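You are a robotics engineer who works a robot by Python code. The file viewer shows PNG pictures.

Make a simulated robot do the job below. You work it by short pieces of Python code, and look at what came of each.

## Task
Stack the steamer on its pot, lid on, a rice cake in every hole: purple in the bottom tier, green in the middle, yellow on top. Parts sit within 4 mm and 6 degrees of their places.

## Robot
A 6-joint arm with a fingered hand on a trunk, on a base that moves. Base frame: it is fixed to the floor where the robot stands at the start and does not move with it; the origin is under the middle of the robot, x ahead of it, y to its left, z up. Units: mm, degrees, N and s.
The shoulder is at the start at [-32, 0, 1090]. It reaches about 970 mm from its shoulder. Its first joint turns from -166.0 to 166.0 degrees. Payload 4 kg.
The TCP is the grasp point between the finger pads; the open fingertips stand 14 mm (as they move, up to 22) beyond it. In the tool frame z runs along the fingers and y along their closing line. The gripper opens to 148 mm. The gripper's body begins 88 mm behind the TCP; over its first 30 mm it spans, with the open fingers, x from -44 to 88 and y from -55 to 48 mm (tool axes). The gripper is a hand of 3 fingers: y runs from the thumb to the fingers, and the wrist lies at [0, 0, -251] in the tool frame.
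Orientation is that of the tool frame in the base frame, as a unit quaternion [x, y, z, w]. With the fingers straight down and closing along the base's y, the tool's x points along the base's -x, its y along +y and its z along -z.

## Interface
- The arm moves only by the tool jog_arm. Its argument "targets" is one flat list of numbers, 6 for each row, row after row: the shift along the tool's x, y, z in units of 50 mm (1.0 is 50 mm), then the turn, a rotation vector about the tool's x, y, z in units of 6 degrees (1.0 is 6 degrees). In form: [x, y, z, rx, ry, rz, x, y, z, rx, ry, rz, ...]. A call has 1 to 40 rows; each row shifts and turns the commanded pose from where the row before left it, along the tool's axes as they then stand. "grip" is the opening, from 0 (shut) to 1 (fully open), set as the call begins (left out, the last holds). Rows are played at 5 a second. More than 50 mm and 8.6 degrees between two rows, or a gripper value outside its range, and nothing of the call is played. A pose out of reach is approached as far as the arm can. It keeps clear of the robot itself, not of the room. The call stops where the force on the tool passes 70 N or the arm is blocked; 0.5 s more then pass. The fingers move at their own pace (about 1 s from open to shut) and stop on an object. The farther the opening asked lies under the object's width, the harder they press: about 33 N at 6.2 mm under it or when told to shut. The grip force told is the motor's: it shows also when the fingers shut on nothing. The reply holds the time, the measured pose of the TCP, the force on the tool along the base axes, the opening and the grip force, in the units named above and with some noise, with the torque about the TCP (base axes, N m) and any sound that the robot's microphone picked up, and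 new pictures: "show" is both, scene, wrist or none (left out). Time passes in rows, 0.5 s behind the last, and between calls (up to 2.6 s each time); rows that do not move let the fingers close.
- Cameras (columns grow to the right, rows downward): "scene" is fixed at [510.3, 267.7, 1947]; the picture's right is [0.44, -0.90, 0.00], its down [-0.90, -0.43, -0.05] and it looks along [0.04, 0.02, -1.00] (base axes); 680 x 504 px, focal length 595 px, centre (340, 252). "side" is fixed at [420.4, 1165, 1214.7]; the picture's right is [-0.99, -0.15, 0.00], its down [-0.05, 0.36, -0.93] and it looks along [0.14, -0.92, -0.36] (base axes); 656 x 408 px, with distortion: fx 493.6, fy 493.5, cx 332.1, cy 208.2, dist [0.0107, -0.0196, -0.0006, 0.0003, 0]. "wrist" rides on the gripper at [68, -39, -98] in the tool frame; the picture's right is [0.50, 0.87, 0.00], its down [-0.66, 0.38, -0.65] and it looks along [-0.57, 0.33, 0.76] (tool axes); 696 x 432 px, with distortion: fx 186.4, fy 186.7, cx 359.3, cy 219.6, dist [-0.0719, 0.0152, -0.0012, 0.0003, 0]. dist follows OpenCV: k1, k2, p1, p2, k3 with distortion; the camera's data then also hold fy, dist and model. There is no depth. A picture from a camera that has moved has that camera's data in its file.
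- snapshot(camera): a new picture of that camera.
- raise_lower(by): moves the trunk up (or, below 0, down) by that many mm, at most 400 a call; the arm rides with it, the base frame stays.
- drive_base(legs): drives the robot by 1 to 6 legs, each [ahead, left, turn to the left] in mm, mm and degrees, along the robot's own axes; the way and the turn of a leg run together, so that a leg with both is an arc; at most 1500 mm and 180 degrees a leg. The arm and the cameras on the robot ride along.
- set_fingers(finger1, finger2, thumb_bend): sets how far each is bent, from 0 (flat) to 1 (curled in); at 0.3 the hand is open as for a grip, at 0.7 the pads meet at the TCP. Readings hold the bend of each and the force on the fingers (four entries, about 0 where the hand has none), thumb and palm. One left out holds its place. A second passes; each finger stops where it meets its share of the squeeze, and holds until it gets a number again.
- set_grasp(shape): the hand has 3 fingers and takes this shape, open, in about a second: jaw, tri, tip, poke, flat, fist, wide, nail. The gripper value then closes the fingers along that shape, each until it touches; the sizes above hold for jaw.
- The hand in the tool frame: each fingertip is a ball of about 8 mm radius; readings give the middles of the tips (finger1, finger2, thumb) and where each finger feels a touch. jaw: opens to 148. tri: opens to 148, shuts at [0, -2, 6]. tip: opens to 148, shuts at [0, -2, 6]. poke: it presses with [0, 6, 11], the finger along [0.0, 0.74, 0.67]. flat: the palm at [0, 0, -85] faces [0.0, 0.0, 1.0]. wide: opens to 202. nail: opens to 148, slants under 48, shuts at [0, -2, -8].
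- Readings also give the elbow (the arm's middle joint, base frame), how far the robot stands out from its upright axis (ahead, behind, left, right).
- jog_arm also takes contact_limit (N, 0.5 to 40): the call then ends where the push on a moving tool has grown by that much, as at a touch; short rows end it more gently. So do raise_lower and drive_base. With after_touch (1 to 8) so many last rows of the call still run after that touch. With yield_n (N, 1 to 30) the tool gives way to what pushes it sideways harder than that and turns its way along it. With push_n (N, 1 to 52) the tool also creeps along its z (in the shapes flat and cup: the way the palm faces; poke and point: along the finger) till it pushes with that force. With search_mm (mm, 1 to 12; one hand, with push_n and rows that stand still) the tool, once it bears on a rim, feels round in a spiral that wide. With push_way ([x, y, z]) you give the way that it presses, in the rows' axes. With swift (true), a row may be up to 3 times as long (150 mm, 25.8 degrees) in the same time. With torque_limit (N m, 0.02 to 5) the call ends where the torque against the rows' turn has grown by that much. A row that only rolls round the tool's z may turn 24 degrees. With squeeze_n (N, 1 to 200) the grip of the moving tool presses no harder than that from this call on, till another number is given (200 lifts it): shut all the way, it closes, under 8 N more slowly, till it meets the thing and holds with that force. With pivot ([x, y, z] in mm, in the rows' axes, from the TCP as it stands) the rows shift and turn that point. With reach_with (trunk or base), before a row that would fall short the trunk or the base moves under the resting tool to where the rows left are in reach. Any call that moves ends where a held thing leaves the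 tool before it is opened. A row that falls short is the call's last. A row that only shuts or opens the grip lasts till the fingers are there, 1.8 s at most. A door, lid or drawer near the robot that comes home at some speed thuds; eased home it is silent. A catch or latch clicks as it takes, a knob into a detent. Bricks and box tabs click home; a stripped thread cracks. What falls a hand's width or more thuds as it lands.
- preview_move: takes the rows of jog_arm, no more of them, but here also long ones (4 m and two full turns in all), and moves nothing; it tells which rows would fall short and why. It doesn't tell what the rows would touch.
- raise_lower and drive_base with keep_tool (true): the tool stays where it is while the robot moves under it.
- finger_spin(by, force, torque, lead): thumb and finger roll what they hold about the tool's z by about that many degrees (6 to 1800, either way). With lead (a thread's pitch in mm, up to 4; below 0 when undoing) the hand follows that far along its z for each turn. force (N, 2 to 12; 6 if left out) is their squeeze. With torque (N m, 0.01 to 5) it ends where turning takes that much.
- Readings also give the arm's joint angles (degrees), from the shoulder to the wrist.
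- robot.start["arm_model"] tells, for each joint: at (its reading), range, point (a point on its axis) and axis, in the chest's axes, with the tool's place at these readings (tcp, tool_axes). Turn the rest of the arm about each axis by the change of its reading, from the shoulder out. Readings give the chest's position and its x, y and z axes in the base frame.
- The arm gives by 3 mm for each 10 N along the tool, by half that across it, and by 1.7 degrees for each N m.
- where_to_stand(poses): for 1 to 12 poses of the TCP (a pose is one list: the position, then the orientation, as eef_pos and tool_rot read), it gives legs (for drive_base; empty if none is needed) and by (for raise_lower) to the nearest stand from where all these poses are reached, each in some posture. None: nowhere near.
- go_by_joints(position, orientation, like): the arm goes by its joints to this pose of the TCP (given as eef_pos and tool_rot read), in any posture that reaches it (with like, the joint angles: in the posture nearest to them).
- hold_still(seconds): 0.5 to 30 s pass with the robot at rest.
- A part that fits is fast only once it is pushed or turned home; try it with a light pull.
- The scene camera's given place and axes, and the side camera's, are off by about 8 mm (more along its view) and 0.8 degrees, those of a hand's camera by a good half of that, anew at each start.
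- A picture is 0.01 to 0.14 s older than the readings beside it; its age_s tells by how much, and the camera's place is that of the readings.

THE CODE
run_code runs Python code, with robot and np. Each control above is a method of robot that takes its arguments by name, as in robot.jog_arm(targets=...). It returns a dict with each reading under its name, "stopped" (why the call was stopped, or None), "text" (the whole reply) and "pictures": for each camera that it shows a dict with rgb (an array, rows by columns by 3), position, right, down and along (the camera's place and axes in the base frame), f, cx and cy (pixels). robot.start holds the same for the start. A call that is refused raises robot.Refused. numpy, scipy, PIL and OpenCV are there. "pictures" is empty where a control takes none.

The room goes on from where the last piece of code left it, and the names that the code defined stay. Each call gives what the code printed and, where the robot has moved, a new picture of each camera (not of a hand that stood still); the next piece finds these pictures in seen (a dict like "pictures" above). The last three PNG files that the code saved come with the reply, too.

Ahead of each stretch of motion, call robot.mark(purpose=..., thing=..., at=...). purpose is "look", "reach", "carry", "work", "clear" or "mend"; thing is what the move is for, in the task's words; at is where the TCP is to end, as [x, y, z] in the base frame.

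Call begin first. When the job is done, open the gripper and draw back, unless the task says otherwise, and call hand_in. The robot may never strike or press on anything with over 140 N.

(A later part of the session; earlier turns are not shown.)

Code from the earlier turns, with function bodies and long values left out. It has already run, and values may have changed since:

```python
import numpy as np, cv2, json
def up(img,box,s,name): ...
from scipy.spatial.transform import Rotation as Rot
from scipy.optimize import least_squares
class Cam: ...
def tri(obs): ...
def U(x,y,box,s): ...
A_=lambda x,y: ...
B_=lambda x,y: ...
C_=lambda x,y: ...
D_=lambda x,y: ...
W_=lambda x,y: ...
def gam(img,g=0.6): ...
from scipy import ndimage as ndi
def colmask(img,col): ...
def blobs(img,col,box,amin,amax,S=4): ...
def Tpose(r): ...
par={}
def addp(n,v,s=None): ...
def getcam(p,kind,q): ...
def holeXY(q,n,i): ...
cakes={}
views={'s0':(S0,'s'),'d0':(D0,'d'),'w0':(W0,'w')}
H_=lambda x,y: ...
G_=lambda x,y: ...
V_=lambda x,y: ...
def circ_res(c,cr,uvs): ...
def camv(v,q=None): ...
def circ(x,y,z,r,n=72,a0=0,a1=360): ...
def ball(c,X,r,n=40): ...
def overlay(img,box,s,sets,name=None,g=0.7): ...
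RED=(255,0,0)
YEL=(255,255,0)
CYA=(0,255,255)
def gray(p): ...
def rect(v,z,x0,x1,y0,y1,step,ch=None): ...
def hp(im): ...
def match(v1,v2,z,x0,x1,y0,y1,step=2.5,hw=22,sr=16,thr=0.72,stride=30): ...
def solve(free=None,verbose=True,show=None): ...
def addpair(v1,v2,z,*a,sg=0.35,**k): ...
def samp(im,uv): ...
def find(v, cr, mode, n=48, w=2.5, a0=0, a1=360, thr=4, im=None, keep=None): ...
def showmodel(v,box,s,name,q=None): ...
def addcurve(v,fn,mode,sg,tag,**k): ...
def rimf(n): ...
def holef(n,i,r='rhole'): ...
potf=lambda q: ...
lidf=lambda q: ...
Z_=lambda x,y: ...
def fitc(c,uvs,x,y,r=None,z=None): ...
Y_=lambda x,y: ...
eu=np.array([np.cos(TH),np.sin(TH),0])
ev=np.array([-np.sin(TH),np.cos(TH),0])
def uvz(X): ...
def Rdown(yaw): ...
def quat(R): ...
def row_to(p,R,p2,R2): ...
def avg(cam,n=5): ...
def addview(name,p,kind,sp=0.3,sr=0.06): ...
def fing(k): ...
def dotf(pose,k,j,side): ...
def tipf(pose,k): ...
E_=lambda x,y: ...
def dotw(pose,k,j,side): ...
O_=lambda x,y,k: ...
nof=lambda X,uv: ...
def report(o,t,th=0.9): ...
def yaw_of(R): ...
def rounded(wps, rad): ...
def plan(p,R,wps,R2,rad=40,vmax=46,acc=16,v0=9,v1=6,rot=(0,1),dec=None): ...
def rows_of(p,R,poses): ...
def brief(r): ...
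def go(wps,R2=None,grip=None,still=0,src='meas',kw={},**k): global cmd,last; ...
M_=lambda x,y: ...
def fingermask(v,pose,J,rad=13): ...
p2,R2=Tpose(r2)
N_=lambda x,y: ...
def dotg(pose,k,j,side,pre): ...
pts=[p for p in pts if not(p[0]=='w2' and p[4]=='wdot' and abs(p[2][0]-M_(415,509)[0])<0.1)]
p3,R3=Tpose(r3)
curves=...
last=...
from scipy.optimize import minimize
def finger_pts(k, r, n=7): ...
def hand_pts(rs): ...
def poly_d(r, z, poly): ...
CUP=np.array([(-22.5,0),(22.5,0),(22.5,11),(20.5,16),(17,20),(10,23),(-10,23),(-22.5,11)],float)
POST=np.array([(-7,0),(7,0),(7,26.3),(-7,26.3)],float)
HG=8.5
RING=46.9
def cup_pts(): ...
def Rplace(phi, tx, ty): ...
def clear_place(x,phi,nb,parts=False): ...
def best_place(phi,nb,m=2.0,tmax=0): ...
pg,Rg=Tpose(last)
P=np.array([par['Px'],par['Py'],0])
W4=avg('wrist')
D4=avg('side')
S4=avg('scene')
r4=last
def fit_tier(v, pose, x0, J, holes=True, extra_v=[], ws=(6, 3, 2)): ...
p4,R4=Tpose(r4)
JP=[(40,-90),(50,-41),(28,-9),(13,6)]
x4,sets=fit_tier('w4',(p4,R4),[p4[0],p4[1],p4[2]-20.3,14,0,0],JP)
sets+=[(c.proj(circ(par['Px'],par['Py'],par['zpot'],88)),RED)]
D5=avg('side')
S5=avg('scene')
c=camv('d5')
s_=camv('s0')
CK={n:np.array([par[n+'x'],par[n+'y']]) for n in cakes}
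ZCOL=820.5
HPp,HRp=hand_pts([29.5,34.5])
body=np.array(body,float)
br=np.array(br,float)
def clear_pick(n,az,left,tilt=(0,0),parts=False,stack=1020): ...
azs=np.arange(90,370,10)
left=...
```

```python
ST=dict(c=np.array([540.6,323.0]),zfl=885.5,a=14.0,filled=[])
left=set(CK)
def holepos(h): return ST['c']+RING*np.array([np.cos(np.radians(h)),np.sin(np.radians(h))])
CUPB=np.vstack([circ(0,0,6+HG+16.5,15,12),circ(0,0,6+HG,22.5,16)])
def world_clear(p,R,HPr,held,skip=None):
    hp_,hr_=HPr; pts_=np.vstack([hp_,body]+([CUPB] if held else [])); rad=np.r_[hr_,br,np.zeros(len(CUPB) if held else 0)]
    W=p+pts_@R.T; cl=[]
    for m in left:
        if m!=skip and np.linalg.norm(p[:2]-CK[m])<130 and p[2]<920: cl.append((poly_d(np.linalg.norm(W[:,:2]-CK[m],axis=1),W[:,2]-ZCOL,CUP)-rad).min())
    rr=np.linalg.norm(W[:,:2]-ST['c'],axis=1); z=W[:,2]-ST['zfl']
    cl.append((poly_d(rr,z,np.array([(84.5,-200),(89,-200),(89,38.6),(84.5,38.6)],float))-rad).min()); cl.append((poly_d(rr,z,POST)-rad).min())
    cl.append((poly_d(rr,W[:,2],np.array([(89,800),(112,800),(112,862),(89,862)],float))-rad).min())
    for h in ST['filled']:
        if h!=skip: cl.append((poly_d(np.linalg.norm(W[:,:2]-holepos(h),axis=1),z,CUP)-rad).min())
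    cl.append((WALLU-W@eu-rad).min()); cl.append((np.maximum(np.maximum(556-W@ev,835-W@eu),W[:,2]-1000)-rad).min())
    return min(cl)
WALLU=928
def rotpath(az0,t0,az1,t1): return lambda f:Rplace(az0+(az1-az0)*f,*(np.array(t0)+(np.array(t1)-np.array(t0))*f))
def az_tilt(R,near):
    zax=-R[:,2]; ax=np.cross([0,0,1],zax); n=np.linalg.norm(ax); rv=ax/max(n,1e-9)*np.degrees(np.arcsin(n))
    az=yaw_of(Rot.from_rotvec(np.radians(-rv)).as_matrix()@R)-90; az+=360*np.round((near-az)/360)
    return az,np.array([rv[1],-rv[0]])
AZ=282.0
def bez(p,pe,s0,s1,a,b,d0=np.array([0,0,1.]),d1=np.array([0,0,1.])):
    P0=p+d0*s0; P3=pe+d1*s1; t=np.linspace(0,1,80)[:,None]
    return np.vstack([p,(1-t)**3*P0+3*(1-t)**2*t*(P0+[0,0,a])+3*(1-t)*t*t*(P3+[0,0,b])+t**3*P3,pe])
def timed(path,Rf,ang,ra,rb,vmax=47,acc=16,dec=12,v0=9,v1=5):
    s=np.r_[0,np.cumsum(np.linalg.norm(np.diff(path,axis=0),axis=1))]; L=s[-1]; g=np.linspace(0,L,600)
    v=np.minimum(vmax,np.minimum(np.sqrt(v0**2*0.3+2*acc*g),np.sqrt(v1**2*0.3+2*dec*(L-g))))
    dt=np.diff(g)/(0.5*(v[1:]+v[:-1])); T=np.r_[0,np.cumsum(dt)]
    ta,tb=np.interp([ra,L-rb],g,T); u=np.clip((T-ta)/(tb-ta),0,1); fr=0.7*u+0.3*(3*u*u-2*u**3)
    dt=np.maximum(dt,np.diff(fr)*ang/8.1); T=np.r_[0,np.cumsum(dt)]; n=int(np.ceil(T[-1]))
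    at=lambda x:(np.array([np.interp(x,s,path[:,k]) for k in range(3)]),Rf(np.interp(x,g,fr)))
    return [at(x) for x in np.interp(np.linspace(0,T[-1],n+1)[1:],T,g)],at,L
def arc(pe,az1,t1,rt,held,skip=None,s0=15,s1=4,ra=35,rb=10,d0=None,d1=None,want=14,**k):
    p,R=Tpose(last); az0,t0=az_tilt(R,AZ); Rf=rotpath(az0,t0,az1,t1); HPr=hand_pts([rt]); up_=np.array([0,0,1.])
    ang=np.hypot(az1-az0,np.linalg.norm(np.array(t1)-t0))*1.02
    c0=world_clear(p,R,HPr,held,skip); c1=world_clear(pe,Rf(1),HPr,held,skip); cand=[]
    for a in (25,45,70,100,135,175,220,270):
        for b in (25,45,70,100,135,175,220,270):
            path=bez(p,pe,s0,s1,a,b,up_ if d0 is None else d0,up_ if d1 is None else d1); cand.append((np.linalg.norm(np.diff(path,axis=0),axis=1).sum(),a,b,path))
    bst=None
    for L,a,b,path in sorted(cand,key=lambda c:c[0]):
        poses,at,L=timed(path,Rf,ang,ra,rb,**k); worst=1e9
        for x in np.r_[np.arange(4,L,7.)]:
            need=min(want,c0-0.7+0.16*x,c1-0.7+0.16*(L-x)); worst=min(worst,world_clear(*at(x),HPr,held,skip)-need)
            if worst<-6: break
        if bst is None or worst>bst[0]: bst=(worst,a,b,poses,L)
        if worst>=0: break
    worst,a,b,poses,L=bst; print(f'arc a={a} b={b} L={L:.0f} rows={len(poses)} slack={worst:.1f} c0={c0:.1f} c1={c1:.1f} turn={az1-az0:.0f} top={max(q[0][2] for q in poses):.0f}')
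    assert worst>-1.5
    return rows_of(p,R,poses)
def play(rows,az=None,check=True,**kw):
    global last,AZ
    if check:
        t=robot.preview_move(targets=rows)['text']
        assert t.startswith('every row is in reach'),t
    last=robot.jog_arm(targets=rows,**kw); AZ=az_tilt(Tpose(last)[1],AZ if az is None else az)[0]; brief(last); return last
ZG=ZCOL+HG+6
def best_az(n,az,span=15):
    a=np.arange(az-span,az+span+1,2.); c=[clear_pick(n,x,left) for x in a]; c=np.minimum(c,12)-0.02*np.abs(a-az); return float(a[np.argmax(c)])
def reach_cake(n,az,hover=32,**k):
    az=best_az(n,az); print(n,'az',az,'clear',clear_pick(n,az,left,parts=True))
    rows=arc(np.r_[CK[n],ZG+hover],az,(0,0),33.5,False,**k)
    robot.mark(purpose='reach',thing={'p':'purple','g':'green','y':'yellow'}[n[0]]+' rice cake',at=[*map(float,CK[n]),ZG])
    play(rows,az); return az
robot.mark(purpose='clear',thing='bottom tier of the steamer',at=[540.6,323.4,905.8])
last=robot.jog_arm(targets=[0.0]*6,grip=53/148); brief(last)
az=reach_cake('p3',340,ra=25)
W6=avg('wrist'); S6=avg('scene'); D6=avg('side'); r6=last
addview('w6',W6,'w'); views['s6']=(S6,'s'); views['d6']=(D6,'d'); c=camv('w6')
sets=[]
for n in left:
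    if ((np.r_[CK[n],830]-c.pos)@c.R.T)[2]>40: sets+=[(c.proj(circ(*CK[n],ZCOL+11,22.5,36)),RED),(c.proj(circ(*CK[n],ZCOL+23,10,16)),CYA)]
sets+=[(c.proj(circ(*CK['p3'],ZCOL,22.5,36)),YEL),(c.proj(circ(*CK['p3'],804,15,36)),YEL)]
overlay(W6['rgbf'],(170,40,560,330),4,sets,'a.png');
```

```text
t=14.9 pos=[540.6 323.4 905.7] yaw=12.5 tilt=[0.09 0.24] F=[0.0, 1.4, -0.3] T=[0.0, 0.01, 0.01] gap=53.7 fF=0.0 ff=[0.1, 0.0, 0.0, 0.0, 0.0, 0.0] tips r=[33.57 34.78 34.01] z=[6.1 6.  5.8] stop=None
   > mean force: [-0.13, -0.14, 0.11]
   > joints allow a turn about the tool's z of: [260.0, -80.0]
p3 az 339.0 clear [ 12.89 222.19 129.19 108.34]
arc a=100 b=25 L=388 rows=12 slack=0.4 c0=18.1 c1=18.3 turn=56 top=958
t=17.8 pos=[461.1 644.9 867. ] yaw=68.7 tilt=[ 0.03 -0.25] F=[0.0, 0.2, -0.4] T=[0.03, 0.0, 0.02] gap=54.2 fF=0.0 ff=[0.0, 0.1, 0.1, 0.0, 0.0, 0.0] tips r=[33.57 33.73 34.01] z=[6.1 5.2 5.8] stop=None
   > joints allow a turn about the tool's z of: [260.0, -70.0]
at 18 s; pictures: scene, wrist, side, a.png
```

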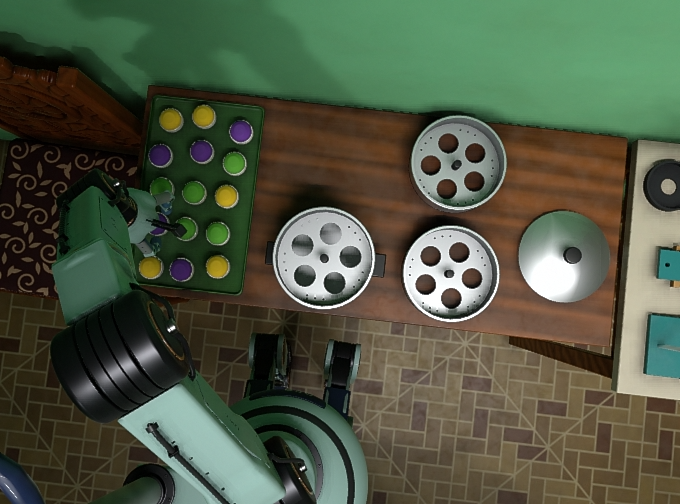

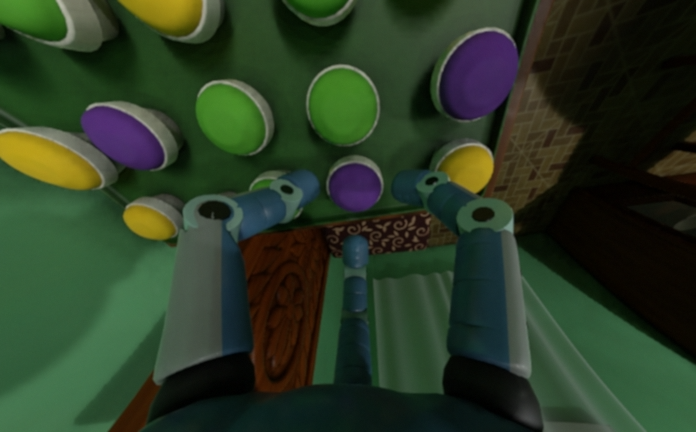

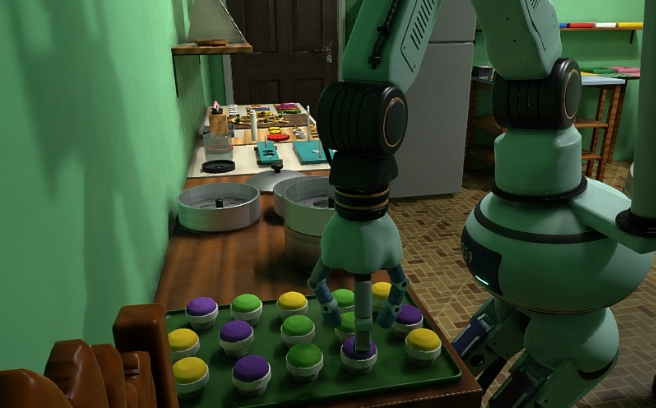

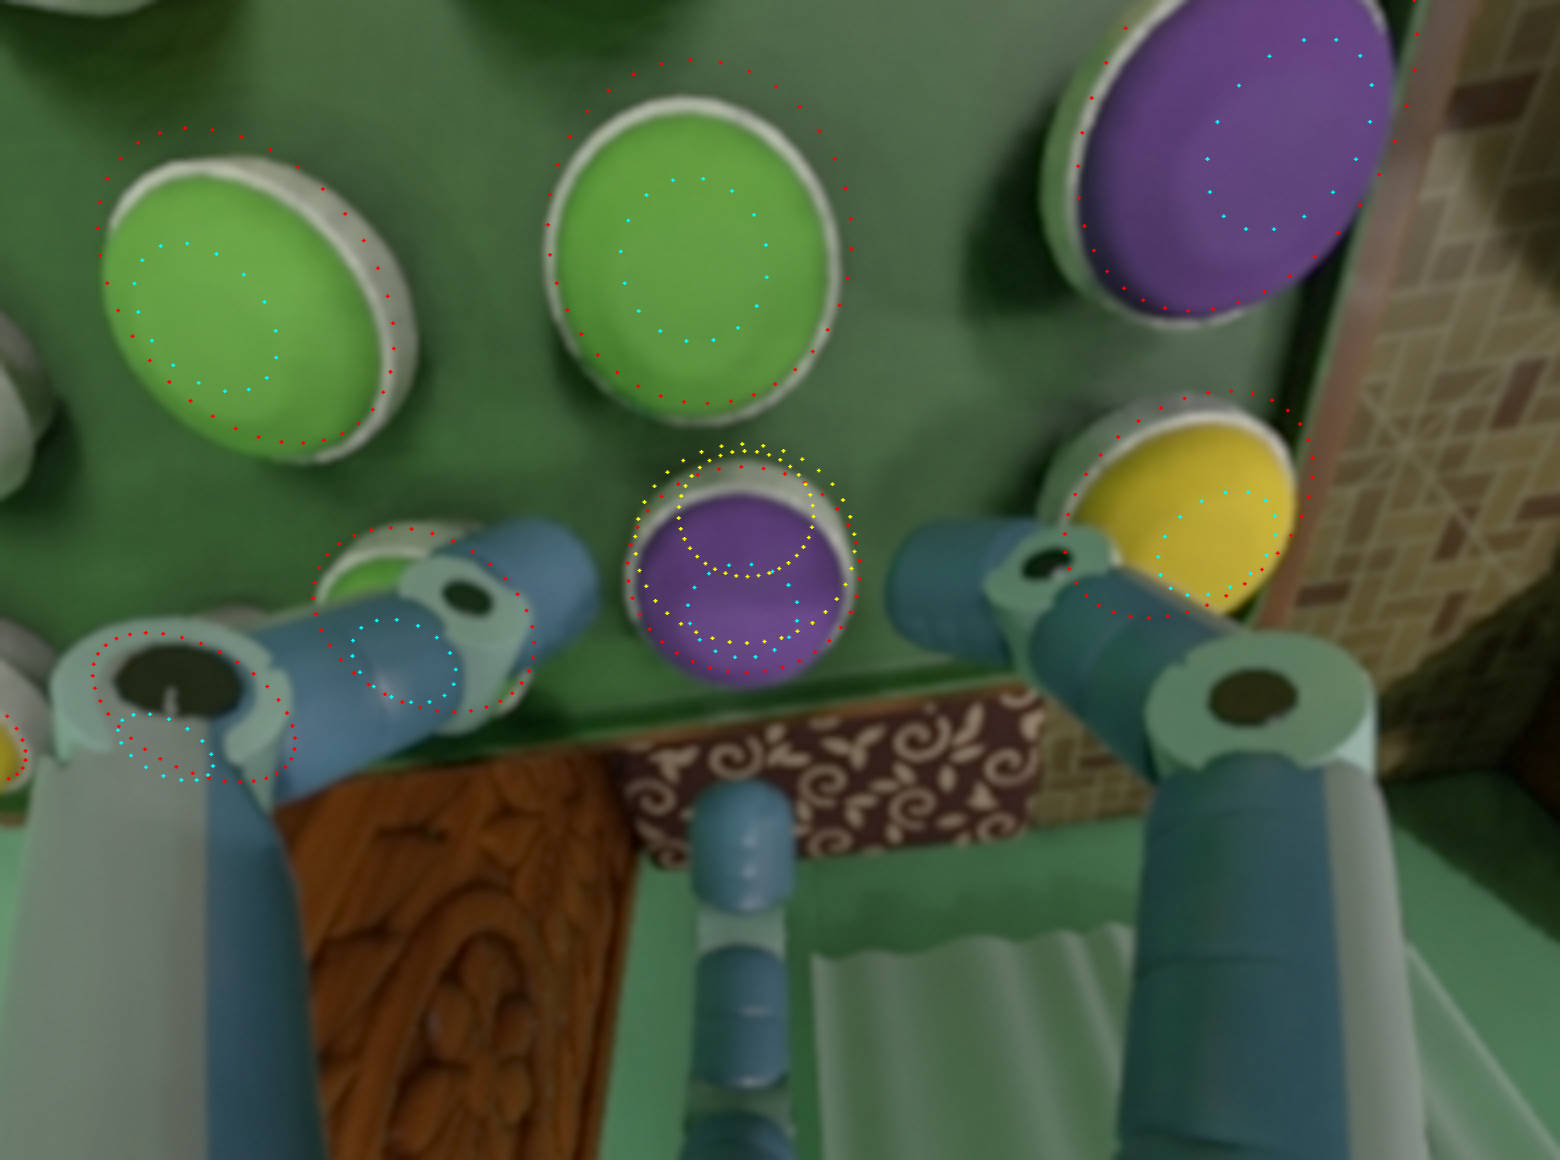

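```python
addp('zct',831.5,5); addp('rct',21.8,1.5)
def cupf(n): return lambda q:(q[n+'x'],q[n+'y'],q['zct'],q['rct'])
def minch(v): return views[v][0]['rgbf'].min(2)
def cupvis(v,n,kp=None):
    c=camv(v); ctr=np.r_[par[n+'x'],par[n+'y'],par['zct']]
    def f(X,uv):
        nr=(X-ctr)/21.8; d=c.pos-X; d/=np.linalg.norm(d,axis=1)[:,None]; ok=(nr*d).sum(1)>-0.15
        for m in left:
            if m!=n:
                cm=np.r_[par[m+'x'],par[m+'y'],par['zct']+2]; t=((cm-X)*d).sum(1); ok&=~((t>0)&(np.linalg.norm(X+d*t[:,None]-cm,axis=1)<21))
        return ok&(kp(X,uv) if kp else True)
    return f
JO=[(40,-90),(58.5,-43),(46,-11),(33.8,6)]
p6,R6=Tpose(r6); kp6=fingermask('w6',(p6,R6),JO); kp2=fingermask('w2',(p2,R2),JO)
# blob centres are biased by the dome: keep them only as weak hints
pts=[(v,f,uv,(sg*2.5 if tag in cakes and v!='s0' else sg),tag) for v,f,uv,sg,tag in pts]
base_curves=list(curves)
for it,w in enumerate((9,3,2)):
    curves=list(base_curves)
    for n in ['p3','g3','g2','p4','y4','p1']: addcurve('w6',cupf(n),'ridge',0.7,'cup'+n,n=24,w=w if n in('g3',) else min(w,5),thr=2,im=minch('w6'),keep=cupvis('w6',n,kp6))
    if it>0:
        for n in ['y2','g2','g1','g4']: addcurve('w2',cupf(n),'ridge',0.8,'cup'+n,n=20,w=w,thr=2,im=minch('w2'),keep=cupvis('w2',n,kp2))
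        for n in cakes:
            if n not in('y0','y1'): addcurve('d0',cupf(n),'ridge',0.6,'cup'+n,n=16,w=1.5,thr=3,im=minch('d0'),keep=cupvis('d0',n))
    o,t=solve(verbose=it==2)
report(o,t,1.0)
print({n:np.round([par[n+'x']-CK[n][0],par[n+'y']-CK[n][1]],1).tolist() for n in cakes})
print({k:round(float(v),2) for k,v in par.items() if '_' in k})
c=camv('w6'); sets=[]
for n in left:
    xy=(par[n+'x'],par[n+'y'])
    if ((np.r_[xy,830]-c.pos)@c.R.T)[2]>40: sets+=[(c.proj(circ(*cupf(n)(par),36)),RED),(c.proj(circ(*xy,par['zct']-11,22.5,36)),YEL)]
overlay(W6['rgbf'],(70,20,540,260),3,sets,'a.png');
```

```text
cost 222.2 1795
s0=-3.6±1.1 s1=0.65±1.14 s2=-17.6±2.1 s3=-0.77±0.06 s4=0.33±0.06 s5=0.19±0.05 sf=0.10±0.15 d0=6.1±0.7 d1=0.56±0.99 d2=13.5±2.2 d3=-0.48±0.05 d4=0.22±0.05 d5=-0.49±0.04 df=-0.28±0.25 w0=2.85±0.26 w1=-2.07±0.64 w2=6.2±0.7 w3=0.04±0.07 w4=-0.28±0.07 w5=0.50±0.06 wf=0.09±0.10 Ax=731.9±0.3 Ay=425.0±0.5 Bx=813.9±0.4 By=178.5±0.5 Cx=619.6±0.3 Cy=102.0±0.5 Px=540.8±0.3 Py=323.5±0.4 Lx=749.7±0.6 Ly=-87.6±0.7 zrim=858.4±0.8 zfl=819.8±0.8 zpost=846.0±1.1 rrim=87.1±0.2 rring=47.0±0.1 rhole=19.6±0.1 zpot=874.1±0.8 rpot=86.4±0.1 zknob=853.6±1.4 zlid=810.4±1.1 rlid=88.8±0.2 zcake=832.1±1.5 dzcake=3.0±1.3 Aa=21.7±0.2 Ba=41.4±0.2 Ca=-2.51±0.20 Adr=0.02±0.15 Adz=-0.14±0.19 Bdr=0.13±0.16 Bdz=-0.02±0.17 Cdr=0.09±0.15 Cdz=0.16±0.20 rholew=18.2±0.1 rknob=16.6±0.3 j2r=67.2±0.3 j2z=-46.8±0.8 j3r=79.1±0.3 j3z=-14.8±0.8 jw=9.7±0.5 tipdz=-1.42±0.71 jw2=10.2±0.5 jw3=9.2±0.5 Ex=756.4±0.3 Ey=360.8±0.4 Ea=21.9±0.1 Edr=-0.06±0.11 Edz=0.00±0.10 k2r=58.6±0.3 k2z=-42.8±0.8 k3r=49.2±0.4 k3z=-10.0±0.9 rholen=19.6±0.1 zct=830.5±0.8 rct=21.6±0.1
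('w0', 'knob', 0.5) 2 0.53 [-0.03  0.76]
('d0', 'tip', 0.5) 2 0.6 [-0.71 -0.45]
('d1', 'dot', 0.25) 2 0.29 [0.3  0.27]
('d1', 'dot', 0.25) 2 0.32 [0.43 0.14]
('d1', 'tip', 0.5) 2 0.85 [-1.19 -0.13]
('d1', 'tip', 0.5) 2 0.65 [0.79 0.47]
('s0', 'tip', 0.7) 2 0.83 [ 0.99 -0.63]
('s0', 'tip', 0.7) 2 1.24 [0.94 1.49]
('w2', 'wdot', 1.0) 2 1.05 [-0.76 -1.27]
('d2', 'postE', 0.5) 2 1.37 [-0.04 -1.94]
('d0', 'rimC', 0.6) 38 0.63 
('s2', 'rimE', 0.6) 13 0.94 
('w3', 'holeE', 0.8) 16 1.12 
('w3', 'holeE', 0.8) 13 1.02 
{'p0': [0.8, 1.6], 'p1': [0.9, 1.6], 'p2': [0.6, 1.7], 'p3': [0.2, 1.6], 'p4': [-0.1, 1.4], 'g0': [0.8, 1.8], 'g1': [0.8, 2.3], 'g2': [0.7, 1.9], 'g3': [0.5, 2.1], 'g4': [0.5, 1.6], 'y0': [1.0, 1.8], 'y1': [1.0, 1.9], 'y2': [0.4, 1.5], 'y3': [0.1, 1.3], 'y4': [0.2, 1.9]}
{'w1_x': 0.06, 'w1_y': -0.2, 'w1_z': 0.36, 'w1_a': -0.03, 'w1_b': 0.1, 'w1_c': 0.0, 'w0_x': 0.51, 'w0_y': 0.11, 'w0_z': 0.0, 'w0_a': -0.03, 'w0_b': -0.02, 'w0_c': -0.01, 'w2_x': 0.34, 'w2_y': 0.52, 'w2_z': -0.19, 'w2_a': 0.1, 'w2_b': -0.03, 'w2_c': 0.03, 'w3_x': -0.33, 'w3_y': -0.13, 'w3_z': 0.03, 'w3_a': 0.03, 'w3_b': 0.0, 'w3_c': -0.01, 'w4_x': 0.0, 'w4_y': -0.0, 'w4_z': -0.0, 'w4_a': 0.0, 'w4_b': 0.0, 'w4_c': 0.0, 'w6_x': -0.05, 'w6_y': -1.34, 'w6_z': -0.15, 'w6_a': -0.04, 'w6_b': -0.02, 'w6_c': -0.0}
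at 18 s; pictures: a.png
```

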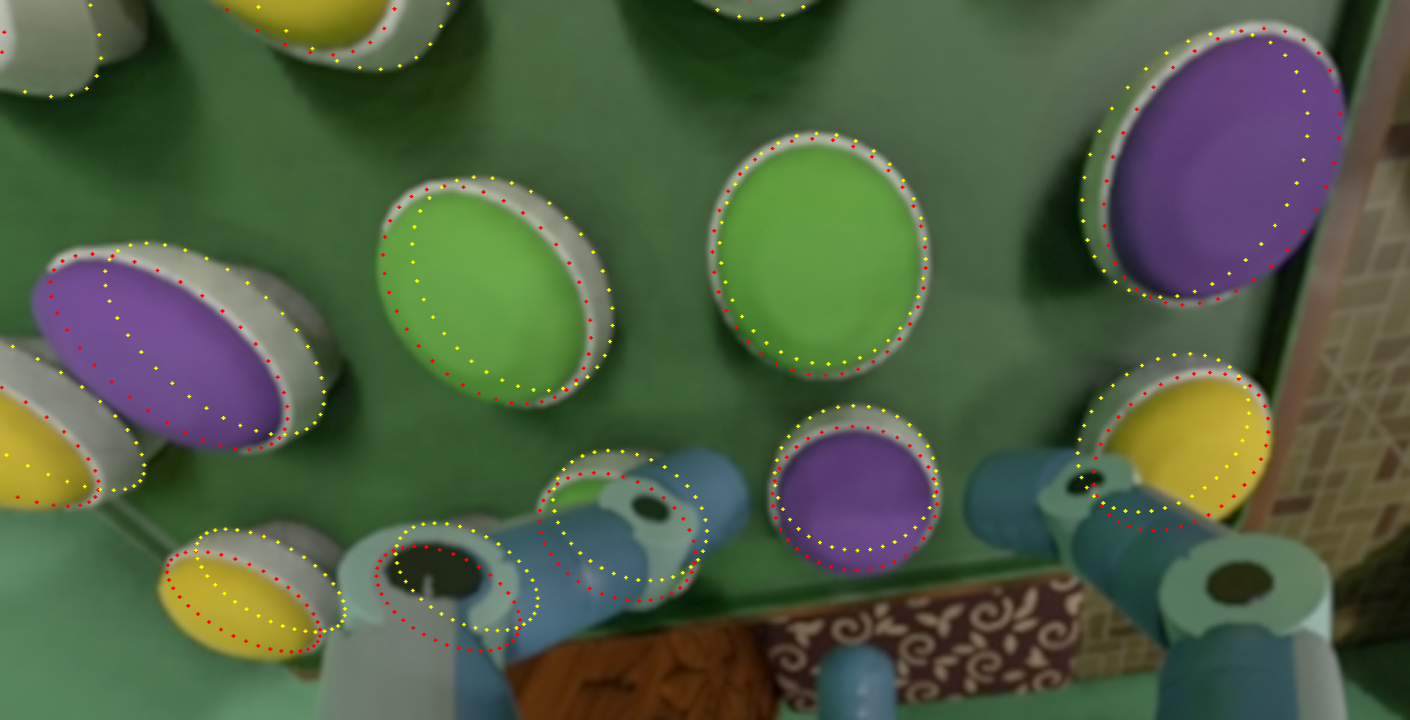

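```python
CK={n:np.array([par[n+'x'],par[n+'y']]) for n in cakes}; ZCOL=819.5; ZG=ZCOL+HG+6
nview=[10]
def wview():
    nview[0]+=1; v=f'w{nview[0]}'; TMP[v]=(avg('wrist',2),'w'); views[v]=TMP[v]; return v
TMP={}
def dropview(v): views.pop(v,None)
def local_cups(v,n,save='a.png'):
    # where the tray's cups stand as seen from this wrist pose: a common shift, then the aimed cup by itself
    pose=Tpose(last); kp=fingermask(v,pose,JO); c=camv(v); im=minch(v); d=np.zeros(3)
    near=[m for m in left if np.linalg.norm(CK[m]-c.pos[:2])<125 or m==n]
    def vis(m,d):
        ctr=np.r_[CK[m],ZCOL+11]+d
        def f(X,uv):
            dd=c.pos-X; dd/=np.linalg.norm(dd,axis=1)[:,None]; return (((X-ctr)/21.6*dd).sum(1)>-0.2)&kp(X,uv)&(((X-c.pos)@c.R.T)[:,2]>25)
        return f
    cr=lambda m,d:(CK[m][0]+d[0],CK[m][1]+d[1],ZCOL+11+d[2],21.6)
    for w in (6,3,2):
        obs=[(m,find(v,cr(m,d),'ridge',n=32,w=w,thr=2,im=im,keep=vis(m,d))) for m in near]; obs=[(m,u) for m,u in obs if len(u)>3]
        s=least_squares(lambda d:np.concatenate([circ_res(c,cr(m,d),u) for m,u in obs]+[[d[2]*0.5]]),d,loss='soft_l1',f_scale=0.4); d=s.x
    u=dict(obs).get(n); e=d[:2]; rms=9
    if u is not None:
        s2=least_squares(lambda e:circ_res(c,cr(n,np.r_[e,d[2]]),u),d[:2],loss='soft_l1',f_scale=0.4); e=s2.x; rms=np.sqrt(np.mean(s2.fun**2))
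    print('common',d,'rms',np.sqrt(np.mean(s.fun**2)).round(2),len(obs),'own',e,'n',0 if u is None else len(u),'rms',round(rms,2))
    if save: overlay(views[v][0]['rgbf'],(170,40,540,290),2,[(c.proj(circ(*cr(m,d),36)),RED) for m in near],save)
    ok=u is not None and len(u)>=10 and rms<0.7 and np.linalg.norm(e-d[:2])<1.5 and np.abs(d).max()<5
    return np.r_[(e+d[:2])/2,d[2]],ok
v=wview(); d,ok=local_cups(v,'p3'); dropview(v); assert ok
def descend(n,d,az):
    global last
    p,R=Tpose(last); t=np.r_[CK[n]+d[:2],ZG+np.clip(d[2],-1,1)*0.5]
    poses=plan(p,R,[np.r_[t[:2],p[2]-12],t],Rplace(az,0,0),rad=6,vmax=14,acc=10,dec=5,v0=8,v1=4)
    play(rows_of(p,R,poses),az,check=False); print('err',Tpose(last)[0]-t); return t
tg=descend('p3',d,az)
W7=avg('wrist',2); up(gam(W7['rgbf']),(230,110,490,310),4,'b.png')
if max(last['finger forces'])<0.6:
    last=robot.jog_arm(targets=[0.0]*6,grip=0.0,squeeze_n=8); brief(last); print(last['fingertips'])
D7=avg('side',3); up(gam(D7['rgbf']),(290,270,440,390),8,'c.png')
```

```text
common [0.11 1.45 0.24] rms 0.25 7 own [0.09 1.47] n 14 rms 0.07
t=18.9 pos=[461.8 646.1 834. ] yaw=69.2 tilt=[-0.16  0.03] F=[-0.6, 0.4, -0.9] T=[0.03, -0.03, -0.02] gap=54.2 fF=0.0 ff=[0.1, 0.1, 0.0, 0.0, 0.0, 0.0] tips r=[33.57 33.73 34.01] z=[6.1 5.2 5.8] stop=None
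   > joints allow a turn about the tool's z of: [260.0, -80.0]
err [ 0.85 -0.31 -0.12]
t=20.0 pos=[461.7 646.1 834.3] yaw=69.2 tilt=[-0.16  0.03] F=[0.2, -0.2, 0.4] T=[-0.02, 0.0, 0.05] gap=40.3 fF=8.1 ff=[4.3, 3.8, 0.0, 0.1, 4.6, 0.1] tips r=[28.14 27.86 28.21] z=[6.4 6.4 5.8] stop=None
   > mean force: [0.14, 0.19, 0.04]
   > touch: [[18.6, 10.7, 6.8], [-19.2, 11.2, 5.9], [-0.6, -22.4, 5.8]]
   > joints allow a turn about the tool's z of: [260.0, -80.0]
[[24.3, 14.2, 6.4], [-24.2, 13.8, 6.4], [0.6, -28.2, 5.8]]
at 20 s; pictures: scene, wrist, side, a.png, b.png, c.png
```

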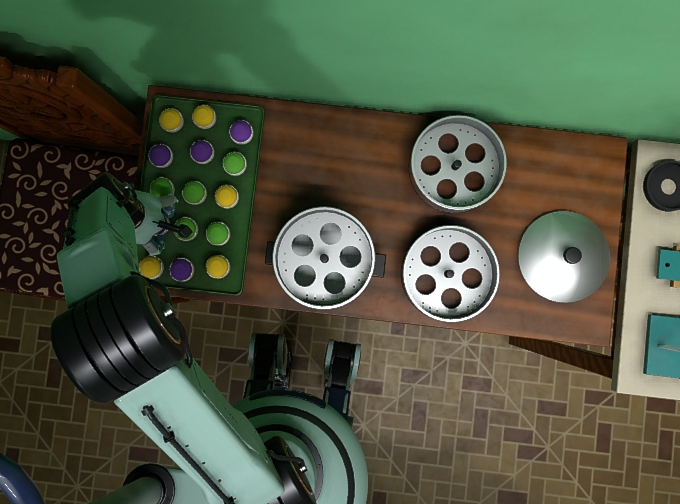

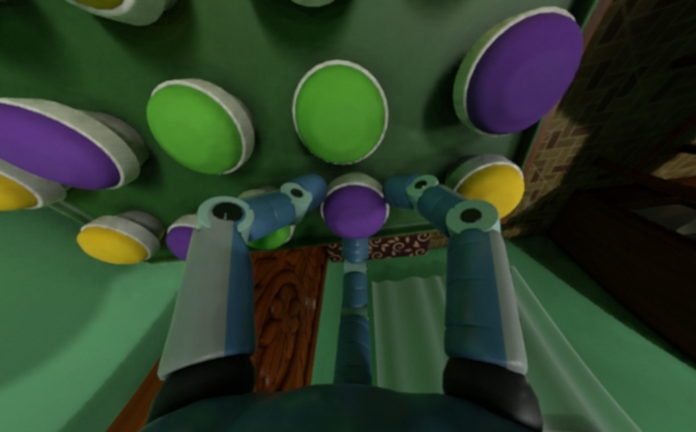

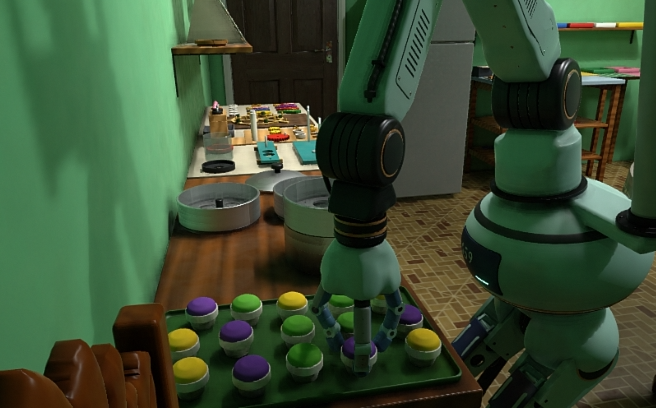

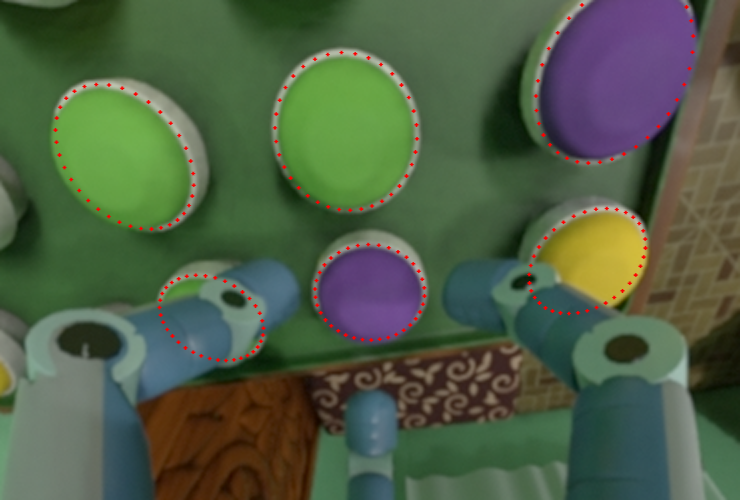

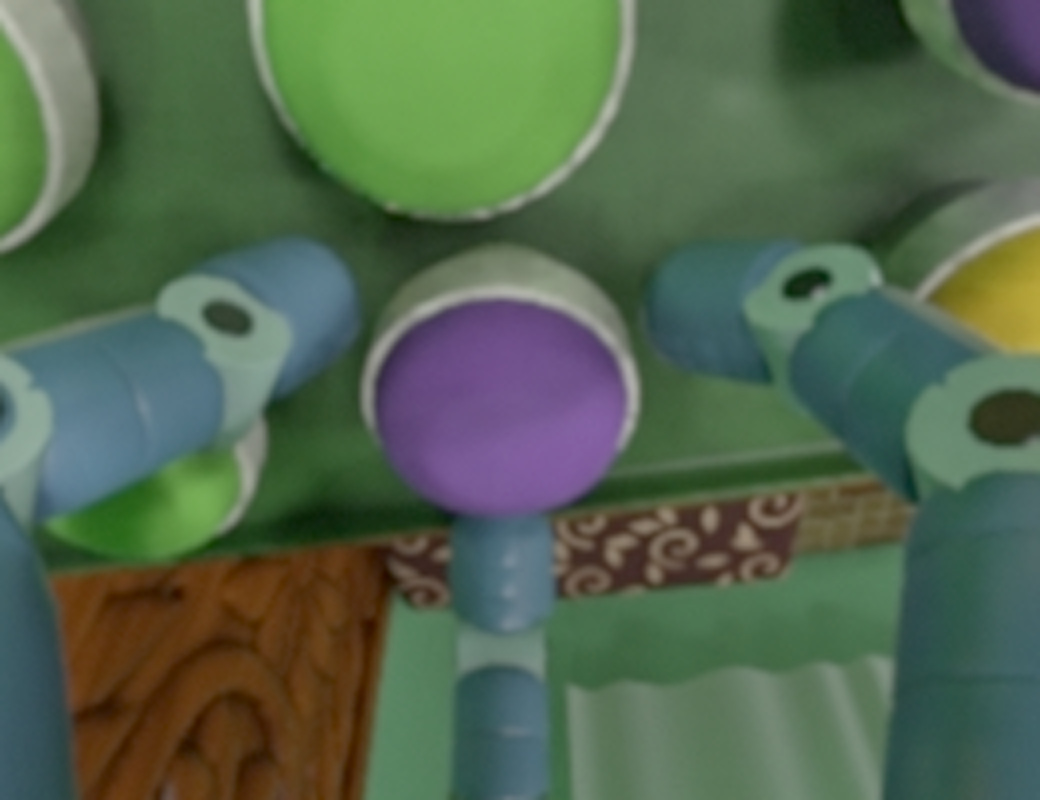

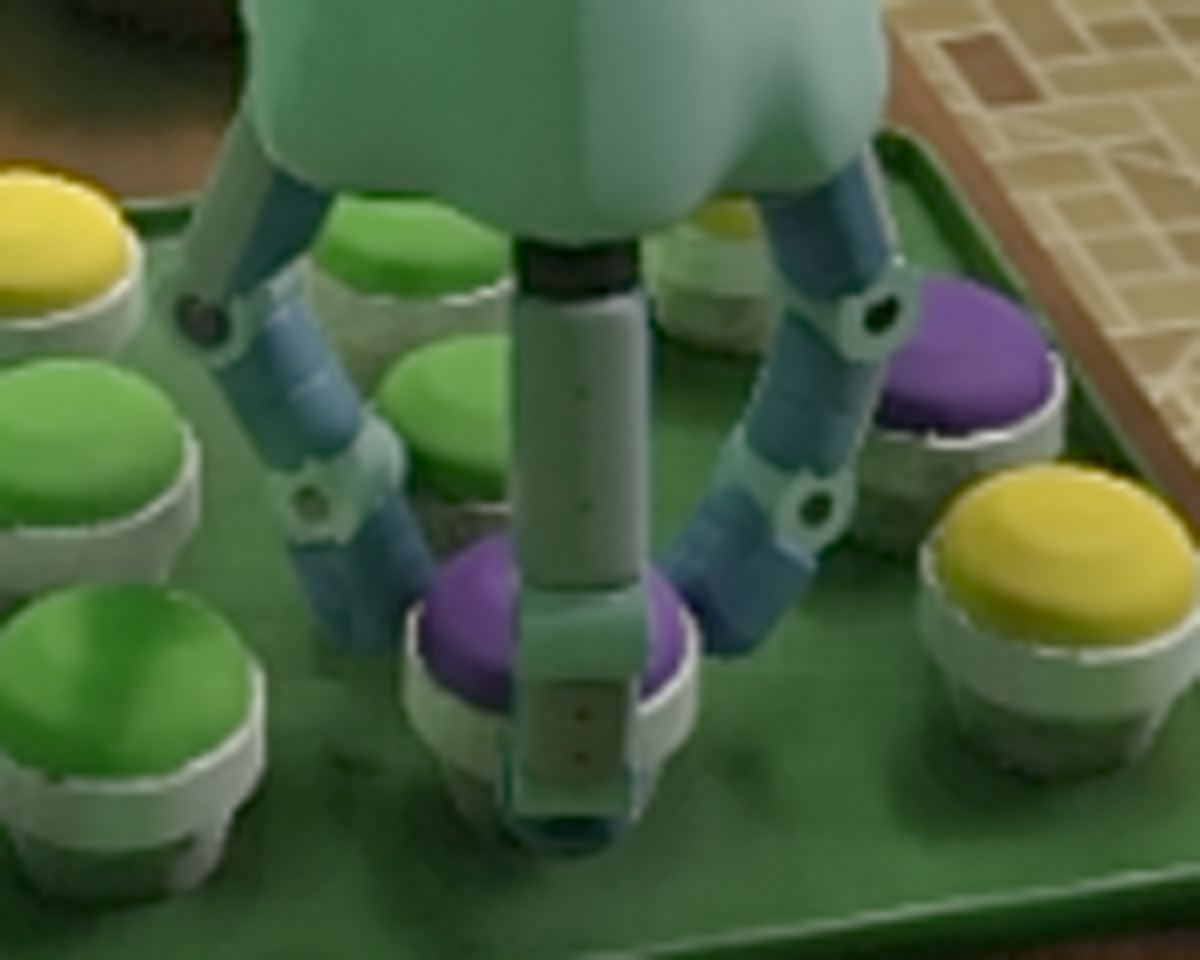

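```python
def scene_tier(zfl,c0,a0,save='a.png',empty=range(5)):
    v='stmp'; views[v]=(avg('scene',4),'s'); c=camv(v); x=np.r_[c0,a0]
    hf=lambda x,i:(x[0]+RING*np.cos(np.radians(x[2]+72*i)),x[1]+RING*np.sin(np.radians(x[2]+72*i)),zfl,19.5)
    rf=lambda x:(x[0],x[1],zfl+38.6,87.05)
    for w in (2.5,1.5,1.2):
        oh=[(i,find(v,hf(x,i),+1,n=20,w=w,thr=6)) for i in empty]; oh=[(i,u) for i,u in oh if len(u)>3]; orim=find(v,rf(x),'ridge',n=60,w=w,thr=1.5)
        s=least_squares(lambda x:np.concatenate([circ_res(c,hf(x,i),u) for i,u in oh]+[circ_res(c,rf(x),orim),[(x[2]-a0)*0.01]]),x,loss='soft_l1',f_scale=0.3); x=s.x
    s2=least_squares(lambda y:circ_res(c,(y[0],y[1],y[2],87.05),orim),rf(x)[:3],loss='soft_l1',f_scale=0.3)
    print('scene tier',x,'rms',np.sqrt(np.mean(s.fun**2)).round(2),'rim alone',s2.x)
    if save: overlay(views[v][0]['rgbf'],(260,195,390,320),6,[(c.proj(circ(*hf(x,i),20)),CYA) for i in range(5)]+[(c.proj(circ(*rf(x))),RED)],save,1.0)
    dropview(v); return x
x=scene_tier(885.3,ST['c'],14)
ST['c']=x[:2]; ST['a']=x[2]; ST['zfl']=885.3
HP,HR=hand_pts([28.1,32.0])
def opt_place(sign,nb,m=2.2,mc=1.8,tmax=15):
    bst=None
    for phi0 in (22,32):
        mm=np.r_[np.full(3+len(nb),m),mc]
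        f=lambda y:y[2]+0.1*np.hypot(y[0]+1e-3,y[1])+0.12*np.hypot(y[3],y[4]+1e-3)
        s=minimize(f,[-1,0,25,-10,-4*sign,phi0*sign],method='SLSQP',bounds=[(-2.5,2.5),(-2.5,2.5),(0,50),(-tmax,tmax),(-tmax,tmax),(-60,60)],constraints=[dict(type='ineq',fun=lambda y:clear_place(y[:5],y[5],nb)-mm),dict(type='ineq',fun=lambda y:tmax**2-y[3]**2-y[4]**2)],options=dict(maxiter=150))
        if (clear_place(s.x[:5],s.x[5],nb)-mm).min()>-0.1 and(bst is None or s.x[2]<bst[2]): bst=s.x
    return bst
for tm in (12,15,18):
    for nb in ([],[1],[-1],[1,-1]):
        y=opt_place(-1,nb,tmax=tm); print(tm,nb,y,None if y is None else clear_place(y[:5],y[5],nb))
```

```text
scene tier [540.07 323.95  12.51] rms 0.19 rim alone [540.14 324.17 922.44]
12 [] [ -2.5   -0.    10.05 -11.48   3.5  -33.5 ] [2.2  2.2  5.54 2.34]
12 [1] [ -2.5    0.    10.05 -11.48   3.5  -33.5 ] [2.2  2.2  5.54 3.16 2.34]
12 [-1] [ -2.5    2.5   11.95 -10.52   5.78 -29.21] [2.2  2.2  8.89 2.2  1.8 ]
12 [1, -1] [ -2.5    0.69  12.55  -9.77   6.96 -31.29] [2.2  2.2  9.13 2.2  2.2  2.91]
15 [] [ -2.11   0.56   7.08 -12.82   4.47 -32.43] [2.2 2.2 2.2 1.8]
15 [1] [ -1.78  -0.42   7.25 -13.11   4.95 -33.76] [2.2 2.2 2.2 2.2 1.8]
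15 [-1] [ -2.5    2.5   10.73 -10.54  10.68 -27.02] [2.2  2.2  4.75 2.2  2.29]
15 [1, -1] [ -2.5    0.26  12.51  -9.58   7.75 -31.59] [2.2  2.2  8.67 2.2  2.2  2.52]
18 [] [ -2.11   0.56   7.08 -12.82   4.47 -32.43] [2.2 2.2 2.2 1.8]
18 [1] [ -1.78  -0.42   7.25 -13.11   4.95 -33.76] [2.2 2.2 2.2 2.2 1.8]
18 [-1] [ -2.5    2.5   10.31 -10.65  12.35 -26.23] [2.2  2.2  3.29 2.2  1.96]
18 [1, -1] [ -2.5    0.26  12.51  -9.58   7.75 -31.59] [2.2  2.2  8.67 2.2  2.2  2.52]
at 20 s; pictures: a.png
```

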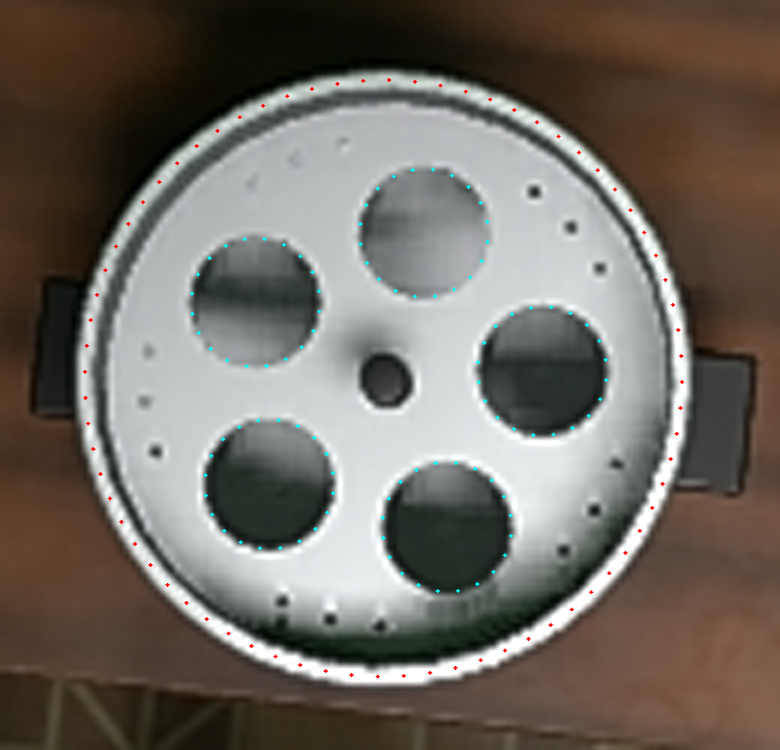

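```python
YA=opt_place(-1,[1],m=2.8,mc=2.0,tmax=14); YB=opt_place(-1,[1,-1],m=2.3,mc=2.0,tmax=14)
print(YA,clear_place(YA[:5],YA[5],[1])); print(YB,clear_place(YB[:5],YB[5],[1,-1]))
for Y,nb in((YA,[1]),(YB,[1,-1])):
    print(np.array([clear_place(Y[:5]+[0,0,dz,0,0],Y[5],nb) for dz in range(0,26,3)]).min(0))
def place_pose(h,sign,lastone,dxy=np.zeros(3)):
    Y=(YB if lastone else YA).copy()
    if sign>0: Y[[1,4,5]]*=-1
    Rz=Rot.from_euler('z',h,degrees=True).as_matrix(); t=(Rz@[Y[3],Y[4],0])[:2]; az=h+Y[5]; R=Rplace(az,*t)
    c=np.r_[ST['c'],ST['zfl']]+Rz@np.array([RING+Y[0],Y[1],Y[2]])+dxy
    return c-R@np.array([0,0,6+HG]),az,t,R
CN={'p':'purple','g':'green','y':'yellow'}
def carry_cake(n,h,sign,lastone,hover=20,**k):
    p,az,t,R=place_pose(h,sign,lastone); left.discard(n)
    rows=arc(p+[0,0,hover],az,t,28.5,True,s0=25,s1=3,ra=45,rb=6,**k)
    robot.mark(purpose='carry',thing=CN[n[0]]+' rice cake',at=[float(x) for x in p])
    play(rows,az); print(last['joint angles'])
h=ST['a']+360
carry_cake('p3',h,-1,False)
JG=[(40,-90),(57,-42.5),(42,-10.5),(28,6)]
def local_tier(v,held=True,save='a.png',J=JG):
    p,R=Tpose(last); c=camv(v); kp0=fingermask(v,(p,R),J,rad=12); d=np.zeros(4); g=gray(views[v][0]); m=np.zeros(g.shape,np.uint8)
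    def hull(P): cv2.fillConvexPoly(m,cv2.convexHull(np.round(c.proj(P)).astype(np.int32)),1)
    if held: hull(p+np.vstack([circ(0,0,6+HG+17,17),circ(0,0,6+HG,25),circ(0,0,6+HG-12,25),circ(0,0,6+HG-24,13)])@R.T)
    for h in ST['filled']: hull(np.vstack([circ(*holepos(h),ST['zfl'],25),circ(*holepos(h),ST['zfl']+13,24),circ(*holepos(h),ST['zfl']+24,13)]))
    m2=m.copy(); hull(np.vstack([circ(*ST['c'],ST['zfl'],9),circ(*ST['c'],ST['zfl']+27,9)]))
    inm=lambda m,uv:m[np.clip(uv[:,1].astype(int),0,431),np.clip(uv[:,0].astype(int),0,695)]>0
    def overrim(X):
        t=(ST['zfl']+38.6-X[:,2])/(c.pos[2]-X[:,2]); return np.linalg.norm((X+(c.pos-X)*t[:,None])[:,:2]-ST['c'],axis=1)<83
    hs=[ST['a']+72*i for i in range(5)]; hs=[h for h in hs if not any(abs((h-f+180)%360-180)<10 for f in ST['filled'])]
    feats=[]
    for h in hs:
        def keep(X,uv,h=h):
            nr=(X[:,:2]-holepos(h))/19.5; dd=c.pos-X; dd/=np.linalg.norm(dd,axis=1)[:,None]
            return ((nr*dd[:,:2]).sum(1)>-0.15)&kp0(X,uv)&~inm(m,uv)&overrim(X)
        feats.append((lambda d,h=h:(*(holepos(h+d[3])+d[:2]),ST['zfl']+d[2],19.55),0,keep,36,1.0))
    front=lambda X:((X-c.pos)@c.R.T)[:,2]>0.35*np.linalg.norm(X-c.pos,axis=1)
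    def keeprim(X,uv):
        nr=(X[:,:2]-ST['c'])/88.9; dd=c.pos-X; dd/=np.linalg.norm(dd,axis=1)[:,None]
        return ((nr*dd[:,:2]).sum(1)<0.02)&kp0(X,uv)&~inm(m2,uv)&front(X)
    feats.append((lambda d:(*(ST['c']+d[:2]),ST['zfl']+38.6+d[2],88.8),0,keeprim,90,0.6))
    def keeppost(X,uv):
        nr=(X[:,:2]-ST['c'])/7; dd=c.pos-X; dd/=np.linalg.norm(dd,axis=1)[:,None]
        return ((nr*dd[:,:2]).sum(1)<0.1)&kp0(X,uv)&~inm(m2,uv)
    feats.append((lambda d:(*(ST['c']+d[:2]),ST['zfl']+25.7+d[2],7.0),0,keeppost,20,1.0))
    for w in (4,2.5,1.5):
        obs=[(f,find(v,f(d),mode,n=n,w=w,thr=4,keep=keep),wt) for f,mode,keep,n,wt in feats]; obs=[o for o in obs if len(o[1])>2]
        s=least_squares(lambda d:np.concatenate([circ_res(c,f(d),u)*wt for f,u,wt in obs]+[d*[0.2,0.2,0.5,1.0]]),d,loss='soft_l1',f_scale=0.3); d=s.x
    rms=np.sqrt(np.mean(s.fun**2)); print('tier shift',d,'rms',rms.round(2),[len(o[1]) for o in obs])
    sets=[(c.proj(circ(*f(d),n)[front(circ(*f(d),n))]),CYA) for f,_,_,n,_ in feats]+[(u,RED) for f,u,wt in obs]
    if held: sets+=[(c.proj(p+circ(0,0,6+HG-11,21.6,30)@R.T),YEL)]
    if save: overlay(views[v][0]['rgbf'],(130,0,590,350),2,sets,save)
    return d,(rms<0.9 and np.abs(d[:3]).max()<3 and sum(len(o[1]) for o in obs)>20)
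def cup_in_hand(v):
    p,R=Tpose(last); c=camv(v); c.pos=R.T@(c.pos-p); c.R=c.R@R
    g=minch(v); kp=fingermask(v,(p,R),JG,rad=10.5); x=np.array([0,0,6+HG-11.])
    a=np.radians(np.linspace(-125,65,30))
    for w in (4,2):
        f=lambda x,a:c.proj(np.stack([x[0]+21.6*np.cos(a),x[1]+21.6*np.sin(a),x[2]+0*a],-1))
        uv=f(x,a); t=f(x,a+1e-3)-uv; t/=np.linalg.norm(t,axis=1)[:,None]; nr=np.stack([t[:,1],-t[:,0]],1)
        s=np.arange(-w-2,w+2.01,0.1); pr=samp(g,uv[:,None,:]+nr[:,None,:]*s[None,:,None]); F=-ndi.gaussian_filter1d(pr,8,axis=1,order=2)*100
        ok=np.abs(s)<=w; k=F[:,ok].argmax(1); good=(F[:,ok].max(1)>2)&kp(None,uv); u=(uv+nr*s[ok][k][:,None])[good]
        sol=least_squares(lambda x:np.r_[((f(x,a[good])-u)*nr[good]).sum(1),x[:2]*0.7],x,loss='soft_l1',f_scale=0.3); x=sol.x
    print('cup in hand',x-[0,0,6+HG-11],'n',good.sum(),'rms',np.sqrt(np.mean(sol.fun**2)).round(2)); return x-[0,0,6+HG-11],good.sum()
v=wview(); d,ok=local_tier(v); e,_=cup_in_hand(v); dropview(v)
D7=avg('side',3); up(gam(D7['rgbf']),(260,90,420,270),6,'c.png')
```

```text
[ -2.25  -0.77   8.91 -13.62   3.26 -33.76] [2.8 2.8 3.2 2.8 2. ]
[ -2.5    0.38  12.86  -9.68   7.54 -31.41] [2.3  2.3  9.12 2.3  2.3  2.7 ]
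[2.8 2.8 3.2 2.8 2. ]
[2.3  2.3  9.12 2.3  2.3  2.7 ]
arc a=70 b=100 L=420 rows=12 slack=-1.1 c0=12.2 c1=7.2 turn=-0 top=973
t=22.8 pos=[578.7 332.5 927.4] yaw=69.3 tilt=[14.07 -0.02] F=[0.5, 0.5, -0.8] T=[0.02, 0.03, 0.05] gap=40.4 fF=8.3 ff=[6.2, 5.7, 0.1, 0.0, 6.7, 0.0] tips r=[28.14 27.01 28.21] z=[6.4 4.9 5.8] stop=None
   > touch: [[18.9, 11.3, 6.1], [-18.7, 11.0, 7.1], [-0.7, -21.9, 5.9]]
   > joints allow a turn about the tool's z of: [310.0, -40.0]
[4.9, 3.9, 0.0, 135.6, -9.6, 17.9, -134.9]
tier shift [-0.11  1.19  2.   -0.09] rms 0.42 [11, 8, 18, 18, 63]
cup in hand [-0.88  0.35 -0.36] n 17 rms 0.18
at 23 s; pictures: scene, wrist, side, a.png, c.png
```

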